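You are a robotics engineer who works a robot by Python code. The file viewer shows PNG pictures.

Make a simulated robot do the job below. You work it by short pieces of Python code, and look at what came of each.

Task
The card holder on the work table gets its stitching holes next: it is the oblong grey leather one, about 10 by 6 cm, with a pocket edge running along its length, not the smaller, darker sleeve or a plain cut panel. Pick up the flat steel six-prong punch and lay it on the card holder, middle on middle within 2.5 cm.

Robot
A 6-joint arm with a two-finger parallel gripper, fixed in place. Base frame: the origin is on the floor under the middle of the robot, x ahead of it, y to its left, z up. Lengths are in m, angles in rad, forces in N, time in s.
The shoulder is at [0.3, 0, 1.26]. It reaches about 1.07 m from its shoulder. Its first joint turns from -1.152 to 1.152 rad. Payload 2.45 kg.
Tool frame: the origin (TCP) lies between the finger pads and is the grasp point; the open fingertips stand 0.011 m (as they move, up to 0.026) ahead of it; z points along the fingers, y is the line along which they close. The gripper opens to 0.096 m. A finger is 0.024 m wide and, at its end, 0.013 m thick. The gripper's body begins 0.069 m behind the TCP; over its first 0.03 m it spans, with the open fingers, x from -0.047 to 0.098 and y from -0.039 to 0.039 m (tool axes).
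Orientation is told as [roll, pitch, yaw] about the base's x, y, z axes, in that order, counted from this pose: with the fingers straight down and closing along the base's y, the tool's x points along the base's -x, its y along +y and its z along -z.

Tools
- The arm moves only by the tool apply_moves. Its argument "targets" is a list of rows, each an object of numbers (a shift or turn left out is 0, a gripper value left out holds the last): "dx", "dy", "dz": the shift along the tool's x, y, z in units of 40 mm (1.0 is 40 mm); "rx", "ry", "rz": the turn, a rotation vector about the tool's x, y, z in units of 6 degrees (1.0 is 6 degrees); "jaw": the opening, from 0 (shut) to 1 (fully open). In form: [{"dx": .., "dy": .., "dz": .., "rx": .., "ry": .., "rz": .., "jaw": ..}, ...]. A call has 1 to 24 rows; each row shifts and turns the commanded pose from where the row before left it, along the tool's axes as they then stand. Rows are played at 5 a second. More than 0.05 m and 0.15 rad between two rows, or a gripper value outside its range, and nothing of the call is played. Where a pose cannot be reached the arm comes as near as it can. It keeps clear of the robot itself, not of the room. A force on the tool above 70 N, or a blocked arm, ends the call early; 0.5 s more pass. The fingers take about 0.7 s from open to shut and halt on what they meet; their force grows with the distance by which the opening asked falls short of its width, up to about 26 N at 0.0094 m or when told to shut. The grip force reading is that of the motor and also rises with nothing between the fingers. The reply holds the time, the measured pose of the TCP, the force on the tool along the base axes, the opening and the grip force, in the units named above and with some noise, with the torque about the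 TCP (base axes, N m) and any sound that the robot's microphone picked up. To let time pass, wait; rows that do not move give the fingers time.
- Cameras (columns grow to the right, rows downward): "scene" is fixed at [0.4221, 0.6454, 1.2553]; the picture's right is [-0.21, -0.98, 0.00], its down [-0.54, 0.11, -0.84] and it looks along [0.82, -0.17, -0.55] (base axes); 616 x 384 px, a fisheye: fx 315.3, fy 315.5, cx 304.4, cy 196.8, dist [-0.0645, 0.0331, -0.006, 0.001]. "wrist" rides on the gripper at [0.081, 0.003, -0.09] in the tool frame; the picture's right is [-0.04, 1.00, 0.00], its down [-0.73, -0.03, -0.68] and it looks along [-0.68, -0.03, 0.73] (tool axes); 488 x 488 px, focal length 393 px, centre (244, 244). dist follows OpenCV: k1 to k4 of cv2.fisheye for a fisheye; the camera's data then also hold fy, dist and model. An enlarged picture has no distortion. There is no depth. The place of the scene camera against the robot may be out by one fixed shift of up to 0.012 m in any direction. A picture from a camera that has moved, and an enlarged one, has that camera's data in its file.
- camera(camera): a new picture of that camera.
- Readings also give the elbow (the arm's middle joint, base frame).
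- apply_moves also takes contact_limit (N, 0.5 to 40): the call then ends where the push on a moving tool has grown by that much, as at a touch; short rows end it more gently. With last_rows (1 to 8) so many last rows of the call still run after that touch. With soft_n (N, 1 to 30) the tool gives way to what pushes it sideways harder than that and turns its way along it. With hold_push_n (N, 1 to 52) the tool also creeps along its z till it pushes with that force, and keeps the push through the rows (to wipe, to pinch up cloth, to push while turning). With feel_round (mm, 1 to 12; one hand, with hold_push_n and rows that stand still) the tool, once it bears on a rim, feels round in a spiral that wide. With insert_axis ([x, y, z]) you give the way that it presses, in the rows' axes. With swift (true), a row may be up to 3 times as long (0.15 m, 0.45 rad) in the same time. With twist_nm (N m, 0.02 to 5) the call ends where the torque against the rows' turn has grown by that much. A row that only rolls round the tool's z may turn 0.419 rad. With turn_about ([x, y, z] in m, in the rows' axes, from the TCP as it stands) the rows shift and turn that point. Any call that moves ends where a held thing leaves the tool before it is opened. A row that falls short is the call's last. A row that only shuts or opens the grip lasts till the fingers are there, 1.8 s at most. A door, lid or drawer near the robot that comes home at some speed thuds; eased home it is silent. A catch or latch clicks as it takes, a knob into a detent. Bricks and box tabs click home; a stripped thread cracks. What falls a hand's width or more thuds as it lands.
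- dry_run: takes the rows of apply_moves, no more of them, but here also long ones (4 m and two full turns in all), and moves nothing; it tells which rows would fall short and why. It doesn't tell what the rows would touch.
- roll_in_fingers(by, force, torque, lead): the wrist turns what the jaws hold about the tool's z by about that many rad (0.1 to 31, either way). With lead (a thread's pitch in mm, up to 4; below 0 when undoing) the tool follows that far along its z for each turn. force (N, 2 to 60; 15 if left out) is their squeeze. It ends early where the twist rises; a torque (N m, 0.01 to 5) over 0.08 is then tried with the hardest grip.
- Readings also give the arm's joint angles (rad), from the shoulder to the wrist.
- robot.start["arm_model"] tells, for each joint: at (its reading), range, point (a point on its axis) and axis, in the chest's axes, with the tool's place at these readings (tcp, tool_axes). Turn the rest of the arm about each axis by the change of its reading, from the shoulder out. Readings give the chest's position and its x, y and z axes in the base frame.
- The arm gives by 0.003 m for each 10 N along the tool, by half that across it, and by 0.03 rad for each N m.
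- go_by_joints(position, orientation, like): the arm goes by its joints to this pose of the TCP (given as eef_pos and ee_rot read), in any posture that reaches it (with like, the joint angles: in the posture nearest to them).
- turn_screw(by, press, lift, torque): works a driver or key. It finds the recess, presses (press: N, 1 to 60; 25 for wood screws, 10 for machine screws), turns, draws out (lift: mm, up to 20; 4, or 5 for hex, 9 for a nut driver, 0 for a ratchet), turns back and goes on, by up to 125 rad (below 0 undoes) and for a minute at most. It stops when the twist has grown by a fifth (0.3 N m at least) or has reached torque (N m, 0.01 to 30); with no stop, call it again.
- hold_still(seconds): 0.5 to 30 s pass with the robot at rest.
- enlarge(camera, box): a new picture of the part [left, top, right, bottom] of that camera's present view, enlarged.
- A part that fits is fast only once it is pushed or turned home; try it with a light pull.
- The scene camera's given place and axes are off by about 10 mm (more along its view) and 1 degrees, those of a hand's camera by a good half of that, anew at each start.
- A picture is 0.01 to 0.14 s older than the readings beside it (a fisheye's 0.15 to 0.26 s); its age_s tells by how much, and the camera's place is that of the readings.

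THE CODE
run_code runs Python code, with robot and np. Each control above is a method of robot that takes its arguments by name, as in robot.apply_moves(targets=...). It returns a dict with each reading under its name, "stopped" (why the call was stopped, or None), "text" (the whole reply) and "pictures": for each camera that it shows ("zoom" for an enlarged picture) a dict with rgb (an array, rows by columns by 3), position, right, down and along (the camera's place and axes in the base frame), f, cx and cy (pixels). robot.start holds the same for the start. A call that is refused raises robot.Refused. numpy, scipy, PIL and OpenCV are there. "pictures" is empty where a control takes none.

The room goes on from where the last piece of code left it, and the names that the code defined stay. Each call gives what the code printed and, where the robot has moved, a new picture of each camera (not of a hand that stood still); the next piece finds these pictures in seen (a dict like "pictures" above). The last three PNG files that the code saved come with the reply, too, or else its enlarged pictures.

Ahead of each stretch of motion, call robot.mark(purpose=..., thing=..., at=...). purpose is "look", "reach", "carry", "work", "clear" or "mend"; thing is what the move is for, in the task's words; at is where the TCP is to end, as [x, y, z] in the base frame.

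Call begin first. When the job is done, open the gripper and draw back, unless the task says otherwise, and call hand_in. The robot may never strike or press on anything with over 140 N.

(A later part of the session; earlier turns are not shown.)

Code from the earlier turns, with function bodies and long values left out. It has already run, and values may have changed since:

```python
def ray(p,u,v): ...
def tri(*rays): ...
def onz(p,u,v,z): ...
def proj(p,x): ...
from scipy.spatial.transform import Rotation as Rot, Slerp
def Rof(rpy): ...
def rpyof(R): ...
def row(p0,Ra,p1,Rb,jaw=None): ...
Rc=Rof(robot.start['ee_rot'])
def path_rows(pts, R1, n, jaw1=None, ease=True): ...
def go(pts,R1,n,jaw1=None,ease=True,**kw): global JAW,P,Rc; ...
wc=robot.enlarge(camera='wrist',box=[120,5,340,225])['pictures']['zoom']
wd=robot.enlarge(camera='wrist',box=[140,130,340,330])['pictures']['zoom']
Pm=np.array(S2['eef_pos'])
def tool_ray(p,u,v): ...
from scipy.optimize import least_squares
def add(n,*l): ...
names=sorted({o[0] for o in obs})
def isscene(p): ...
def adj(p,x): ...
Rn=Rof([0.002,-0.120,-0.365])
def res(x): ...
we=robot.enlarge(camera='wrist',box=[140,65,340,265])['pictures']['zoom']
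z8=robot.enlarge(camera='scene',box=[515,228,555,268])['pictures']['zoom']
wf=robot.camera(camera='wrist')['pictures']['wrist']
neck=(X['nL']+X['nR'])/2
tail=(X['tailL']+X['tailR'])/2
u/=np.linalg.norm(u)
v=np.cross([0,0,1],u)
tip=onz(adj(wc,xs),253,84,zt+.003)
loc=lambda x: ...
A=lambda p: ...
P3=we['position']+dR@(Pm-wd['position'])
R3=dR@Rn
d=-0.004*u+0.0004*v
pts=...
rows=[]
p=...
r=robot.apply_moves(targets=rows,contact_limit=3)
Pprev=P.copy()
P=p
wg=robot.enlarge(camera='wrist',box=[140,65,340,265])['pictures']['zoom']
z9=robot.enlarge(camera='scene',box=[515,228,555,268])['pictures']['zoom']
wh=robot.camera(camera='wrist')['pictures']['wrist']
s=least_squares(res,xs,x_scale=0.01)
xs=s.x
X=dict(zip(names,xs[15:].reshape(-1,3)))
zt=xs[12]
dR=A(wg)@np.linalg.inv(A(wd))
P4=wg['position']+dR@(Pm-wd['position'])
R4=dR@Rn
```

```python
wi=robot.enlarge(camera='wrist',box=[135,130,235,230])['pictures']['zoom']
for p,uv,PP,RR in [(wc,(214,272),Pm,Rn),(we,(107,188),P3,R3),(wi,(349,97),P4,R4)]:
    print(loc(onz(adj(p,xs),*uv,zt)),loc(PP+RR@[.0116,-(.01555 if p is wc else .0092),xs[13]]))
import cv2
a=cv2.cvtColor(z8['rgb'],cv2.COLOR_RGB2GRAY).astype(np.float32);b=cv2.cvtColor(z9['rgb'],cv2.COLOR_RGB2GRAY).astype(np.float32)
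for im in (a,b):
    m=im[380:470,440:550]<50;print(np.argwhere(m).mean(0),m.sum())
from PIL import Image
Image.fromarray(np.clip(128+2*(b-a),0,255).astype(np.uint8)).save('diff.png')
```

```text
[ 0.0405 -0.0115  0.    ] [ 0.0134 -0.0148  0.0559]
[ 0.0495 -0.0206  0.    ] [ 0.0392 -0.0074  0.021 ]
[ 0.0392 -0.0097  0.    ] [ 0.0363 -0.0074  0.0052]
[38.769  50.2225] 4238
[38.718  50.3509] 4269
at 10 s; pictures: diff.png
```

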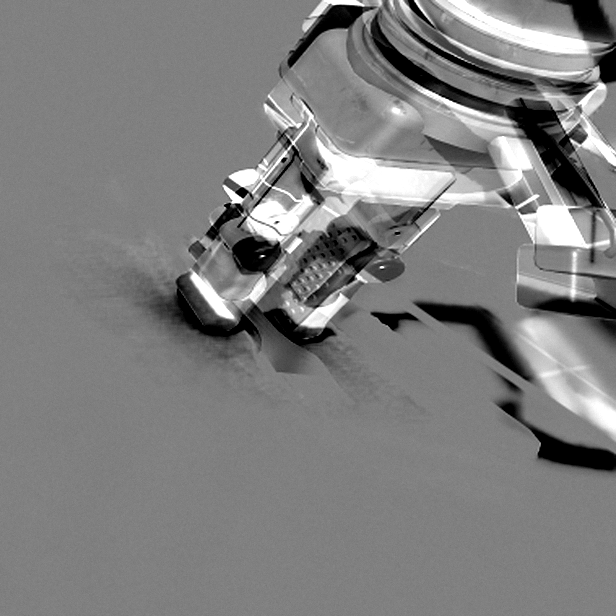

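```python
P=Pprev+d+np.array([0,0,-0.0157])
robot.mark(purpose='reach',thing='flat steel six-prong punch',at=[0.9115,-0.3655,0.5775])
q=P+np.array([0,0,-0.0008])-0.001*v
r=robot.apply_moves(targets=[row(P,Rc,q,Rc,jaw=0.12),dict(jaw=0.0),dict(jaw=0.0)])
P=q;JAW=0.0;S5=r
print(r['text'])
wj=robot.enlarge(camera='wrist',box=[125,35,355,265])['pictures']['zoom']
```

```text
time: 10.6
eef_pos: [0.9119, -0.3656, 0.5772]
ee_rot: [-0.003, -0.121, -0.362]
force: [1.3, 0.6, 2.4]
mean force: [0.68, 0.31, 2.12]
moment: [0.04, 0.03, 0.0]
opening: 0.0088
finger_force: 25.9
joint angles: [0.545, 0.688, 0.0, 0.62, 0.021, -1.183, -0.188]
elbow: [0.5672, -0.1623, 0.9429]
joints allow a turn about the tool's z of: [3.142, -2.793]
chest position: [0.3031, -0.0008, 1.2613]
chest axes: [[1.0, 0.0, -0.0019], [0.0, 1.0, 0.0004], [0.0019, -0.0004, 1.0]]
at 11 s; pictures: scene, wrist, 042_zoom.png
```

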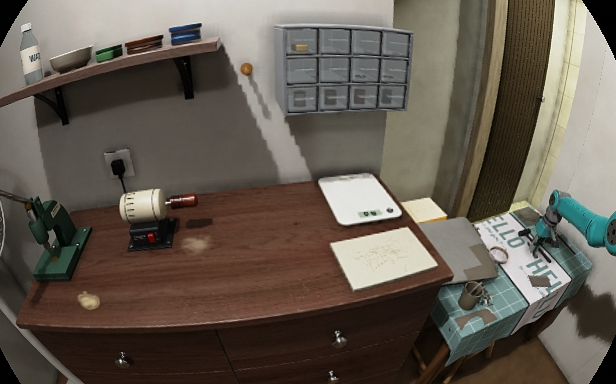

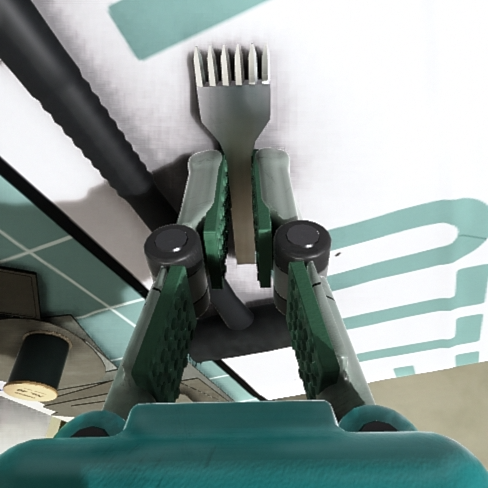

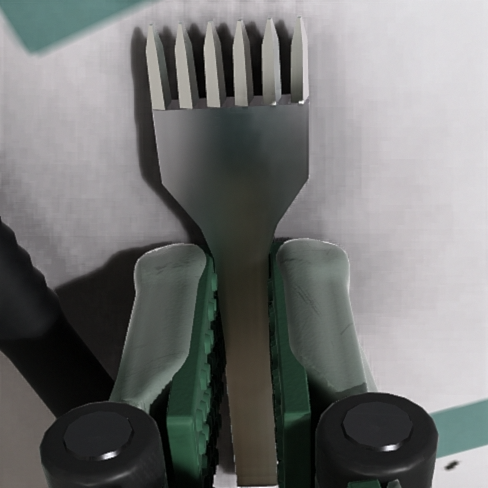

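```python
Hc=np.array([X[f'hold{i}'] for i in range(4)]);HC=Hc.mean(0)
ax=(Hc[0]-Hc[1])+(Hc[3]-Hc[2]);yawH=np.arctan2(ax[1],ax[0]);print(HC,np.degrees(yawH))
uH=np.array([np.cos(yawH),np.sin(yawH),0])
Rp=Rof([0,-np.radians(7),yawH])
P5=P4+np.array([0,0,-0.0008])-0.001*v      # tool in the measured frame
OFF=P-P5
E=np.r_[(HC-0.004*uH)[:2],P5[2]+0.003+0.014]+OFF
print(P,E,OFF)
ctrl=[P.copy(),P+[0,0,.085],E+[0,0,.06],E]
n=22;rows=[];p,R=P.copy(),Rc.copy();sl=Slerp([0,1],Rot.from_matrix([Rc,Rp]))
for i in range(1,n+1):
    t=i/n;s_=0.35*t+0.65*(0.5-0.5*np.cos(np.pi*t))
    q=(1-s_)**3*ctrl[0]+3*(1-s_)**2*s_*ctrl[1]+3*(1-s_)*s_**2*ctrl[2]+s_**3*ctrl[3]
    tr=np.clip((i-4)/17,0,1);Rb=sl(float(np.clip(0.5-0.5*np.cos(np.pi*tr),0,1))).as_matrix()
    rows.append(row(p,R,q,Rb));p,R=q,Rb
dr=robot.dry_run(targets=rows)['text'];print(dr)
if 'every row' in dr:
    robot.mark(purpose='carry',thing='flat steel six-prong punch onto the card holder',at=[float(E[0]-OFF[0]),float(E[1]-OFF[1]),0.581])
    r=robot.apply_moves(targets=rows);print(r['text']);S6=r
    Pg=P.copy();P,Rc=p,R
    wk=robot.camera(camera='wrist')['pictures']['wrist']
    z10=robot.enlarge(camera='scene',box=[520,258,560,298])['pictures']['zoom']
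```

```text
[ 0.778  -0.2752  0.5513] 65.52726803329968
[ 0.9125 -0.3638  0.5752] [ 0.7768 -0.2754  0.5922] [ 0.0004  0.0034 -0.0036]
every row is in reach
time: 15.4
eef_pos: [0.7753, -0.2767, 0.5946]
ee_rot: [0.0, -0.124, 1.144]
force: [-0.9, 0.0, -0.1]
moment: [0.03, 0.03, 0.0]
opening: 0.0088
finger_force: 26.0
joint angles: [0.578, 0.264, 0.0, 1.347, 0.124, -1.621, -1.716]
elbow: [0.4296, -0.0841, 0.8411]
joints allow a turn about the tool's z of: [4.712, -1.222]
chest position: [0.3029, -0.0007, 1.2613]
chest axes: [[1.0, 0.0, -0.0018], [0.0, 1.0, 0.0003], [0.0018, -0.0003, 1.0]]
at 15 s; pictures: scene, wrist, 047_zoom.png
```

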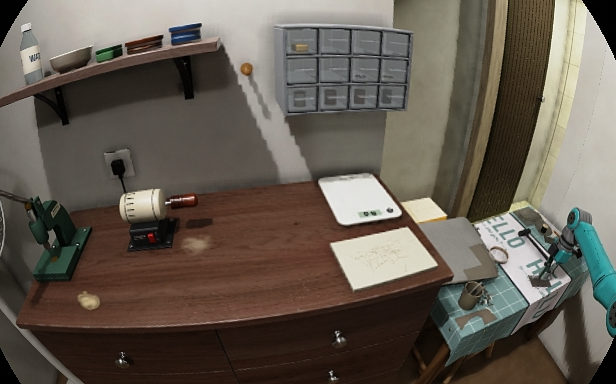

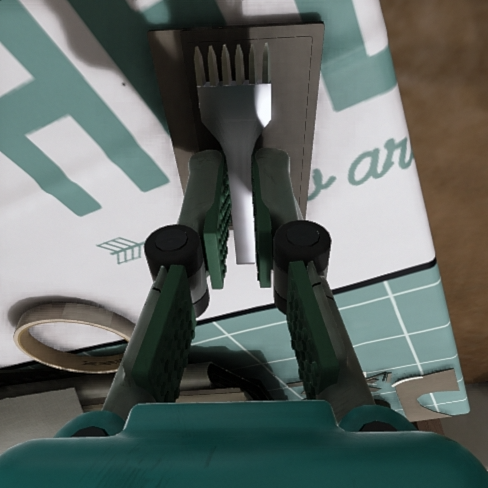

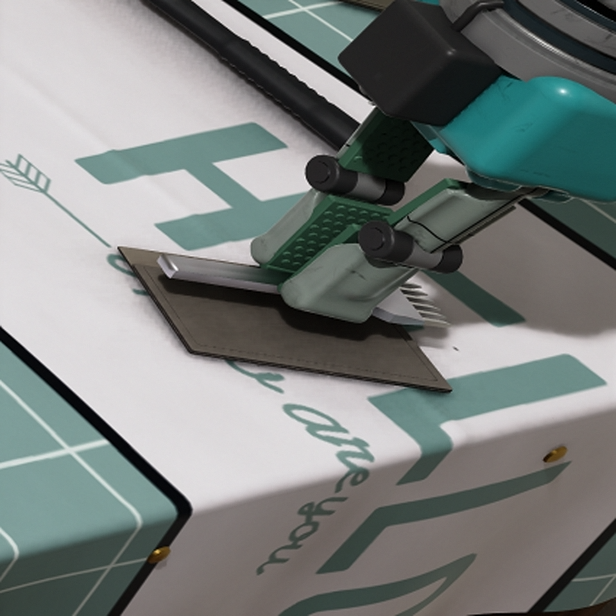

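```python
k=adj(wk,xs)
c1,c2=onz(k,149,31,.5545),onz(k,325,24,.5545);tp=onz(k,232,42,.5545+.014+.003)
print((c1+c2)/2,tp,tp-(c1+c2)/2)
robot.mark(purpose='carry',thing='flat steel six-prong punch onto the card holder',at=[0.776,-0.277,0.581])
pts=[P+[0,0,-z] for z in (.004,.008,.011,.013,.0145,.016,.017)]
rows=[];p=P.copy()
for q in pts: rows.append(row(p,Rc,q,Rc));p=q
r=robot.apply_moves(targets=rows,contact_limit=2.5);print(r['text']);S7=r
wl=robot.camera(camera='wrist')['pictures']['wrist'];print(wl['position']-wk['position'])
z11=robot.enlarge(camera='scene',box=[520,258,560,298])['pictures']['zoom']
```

```text
[ 0.7583 -0.3149  0.5545] [ 0.7579 -0.3181  0.5715] [-0.0005 -0.0031  0.017 ]
time: 17.2
eef_pos: [0.7753, -0.278, 0.5799]
ee_rot: [0.0, -0.122, 1.144]
force: [-0.6, 0.8, 1.2]
moment: [-0.01, 0.01, 0.02]
opening: 0.0088
finger_force: 25.9
joint angles: [0.578, 0.267, 0.0, 1.307, 0.122, -1.587, -1.719]
elbow: [0.433, -0.0868, 0.8419]
joints allow a turn about the tool's z of: [4.712, -1.222]
chest position: [0.3029, -0.0007, 1.2613]
chest axes: [[1.0, 0.0, -0.0018], [0.0, 1.0, 0.0003], [0.0018, -0.0003, 1.0]]
stopped in row 7: the force on the tool changed by as much as was asked; the commanded pose now lies on the row's line, as far along as the tool got
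[ 0.0002  0.0005 -0.0131]
at 17 s; pictures: scene, wrist, 051_zoom.png
```

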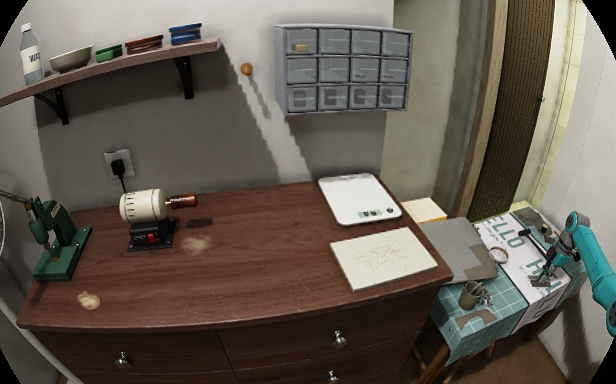

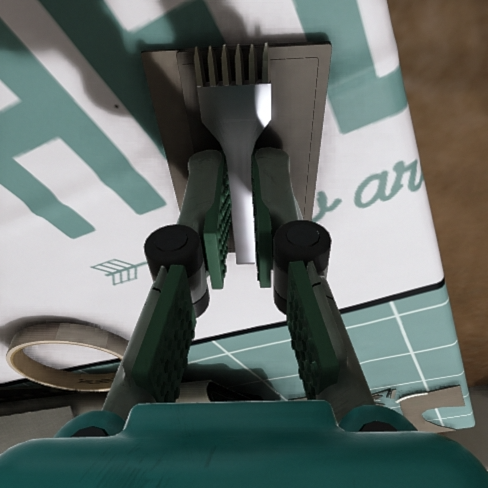

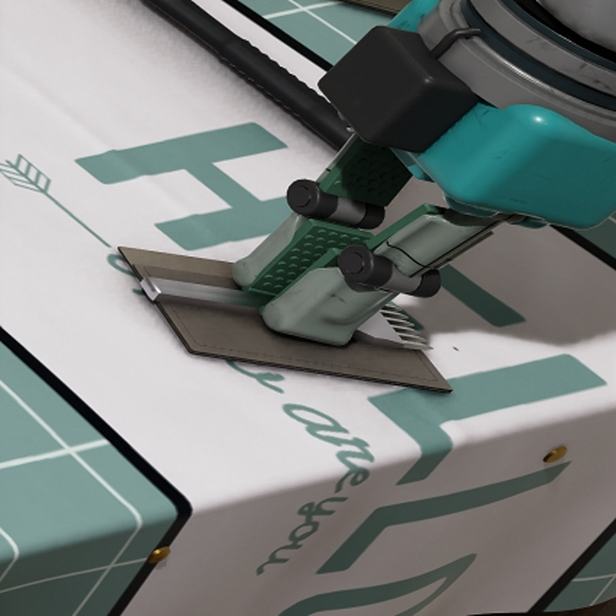

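```python
P=P+np.array([0,0,-0.0135])
end=P+np.array([0,0,0.13])-0.016*uH
robot.mark(purpose='clear',thing='flat steel six-prong punch',at=(end-OFF).tolist())
q=P+np.array([0,0,0.0008])
first=[row(P,Rc,q,Rc,jaw=0.2),dict(jaw=0.32)]
P=q;JAW=0.32
rows,p,R=path_rows([end],Rc,8,jaw1=1.0)
r=robot.apply_moves(targets=first+rows);print(r['text']);P=p;JAW=1.0
wm=robot.enlarge(camera='wrist',box=[130,0,350,220])['pictures']['zoom']
z12=robot.enlarge(camera='scene',box=[520,260,560,300])['pictures']['zoom']
z13=robot.enlarge(camera='scene',box=[480,195,590,305])['pictures']['zoom']
```

```text
time: 20.5
eef_pos: [0.7682, -0.2912, 0.7095]
ee_rot: [-0.003, -0.12, 1.143]
force: [-0.4, -0.5, 0.0]
moment: [-0.01, 0.0, 0.0]
opening: 0.0955
finger_force: 0.0
joint angles: [0.606, 0.29, 0.0, 1.606, 0.127, -1.909, -1.705]
elbow: [0.4374, -0.0952, 0.8424]
joints allow a turn about the tool's z of: [4.712, -1.222]
chest position: [0.3029, -0.0007, 1.2613]
chest axes: [[1.0, 0.0, -0.0018], [0.0, 1.0, 0.0003], [0.0018, -0.0003, 1.0]]
at 21 s; pictures: scene, wrist, 054_zoom.png, 055_zoom.png, 056_zoom.png
```

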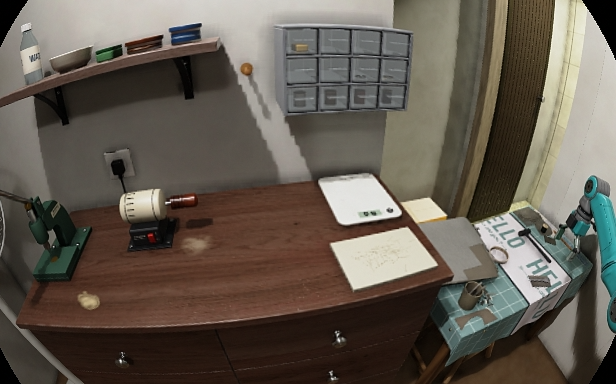

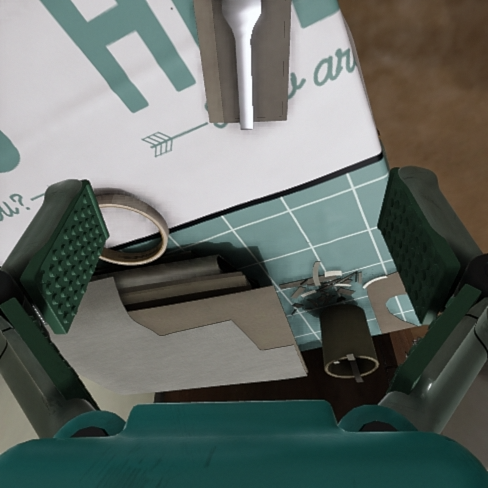

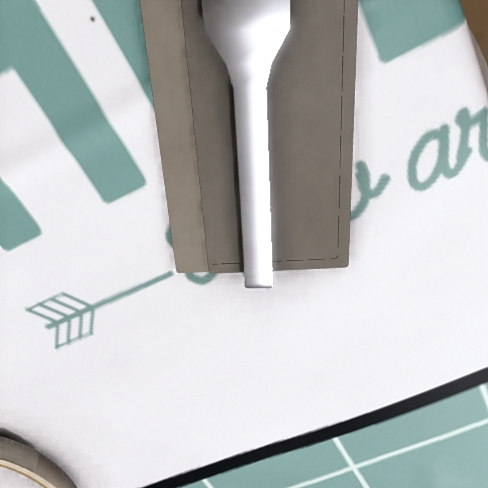

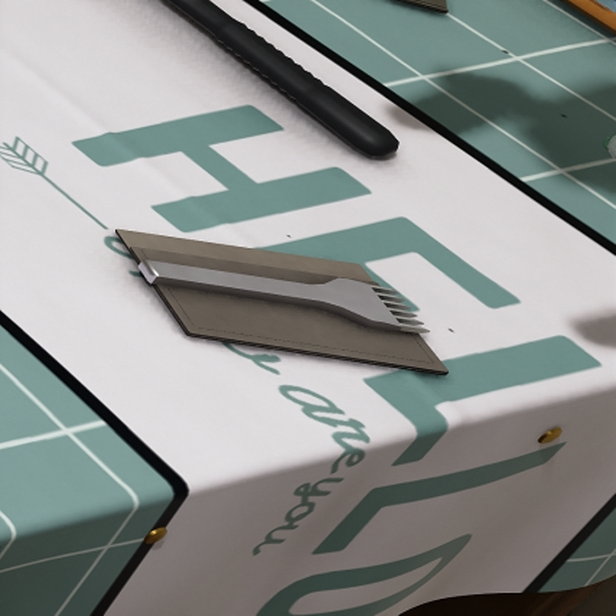

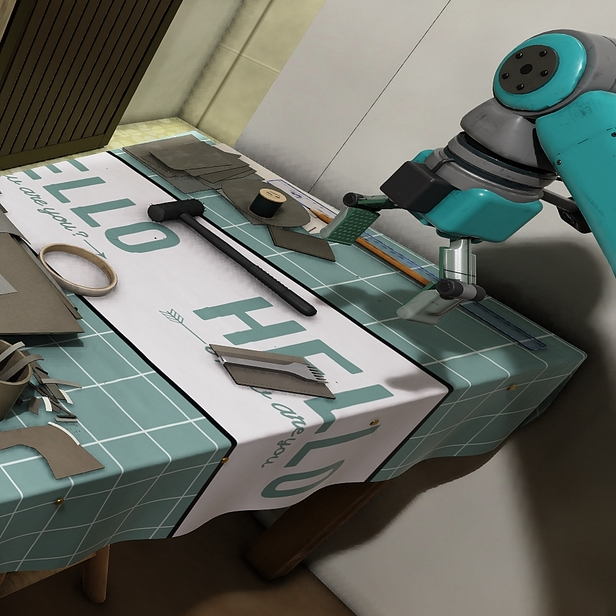

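```python
k=adj(z12,xs)
hc=np.mean([onz(k,*p,zt+.003) for p in [(115,229),(365,266),(448,373),(189,335)]],0)
pc=(onz(k,148,272,zt+.006)+onz(k,412,311,zt+.006))/2
print(hc,pc,np.linalg.norm((pc-hc)[:2]))
```

```text
[ 0.7769 -0.2742  0.5519] [ 0.7784 -0.2749  0.5549] 0.0016715101440552382
at 21 s; pictures: none, as the robot has not moved
```

Request:
hand_in()

```text
Handed in.
```

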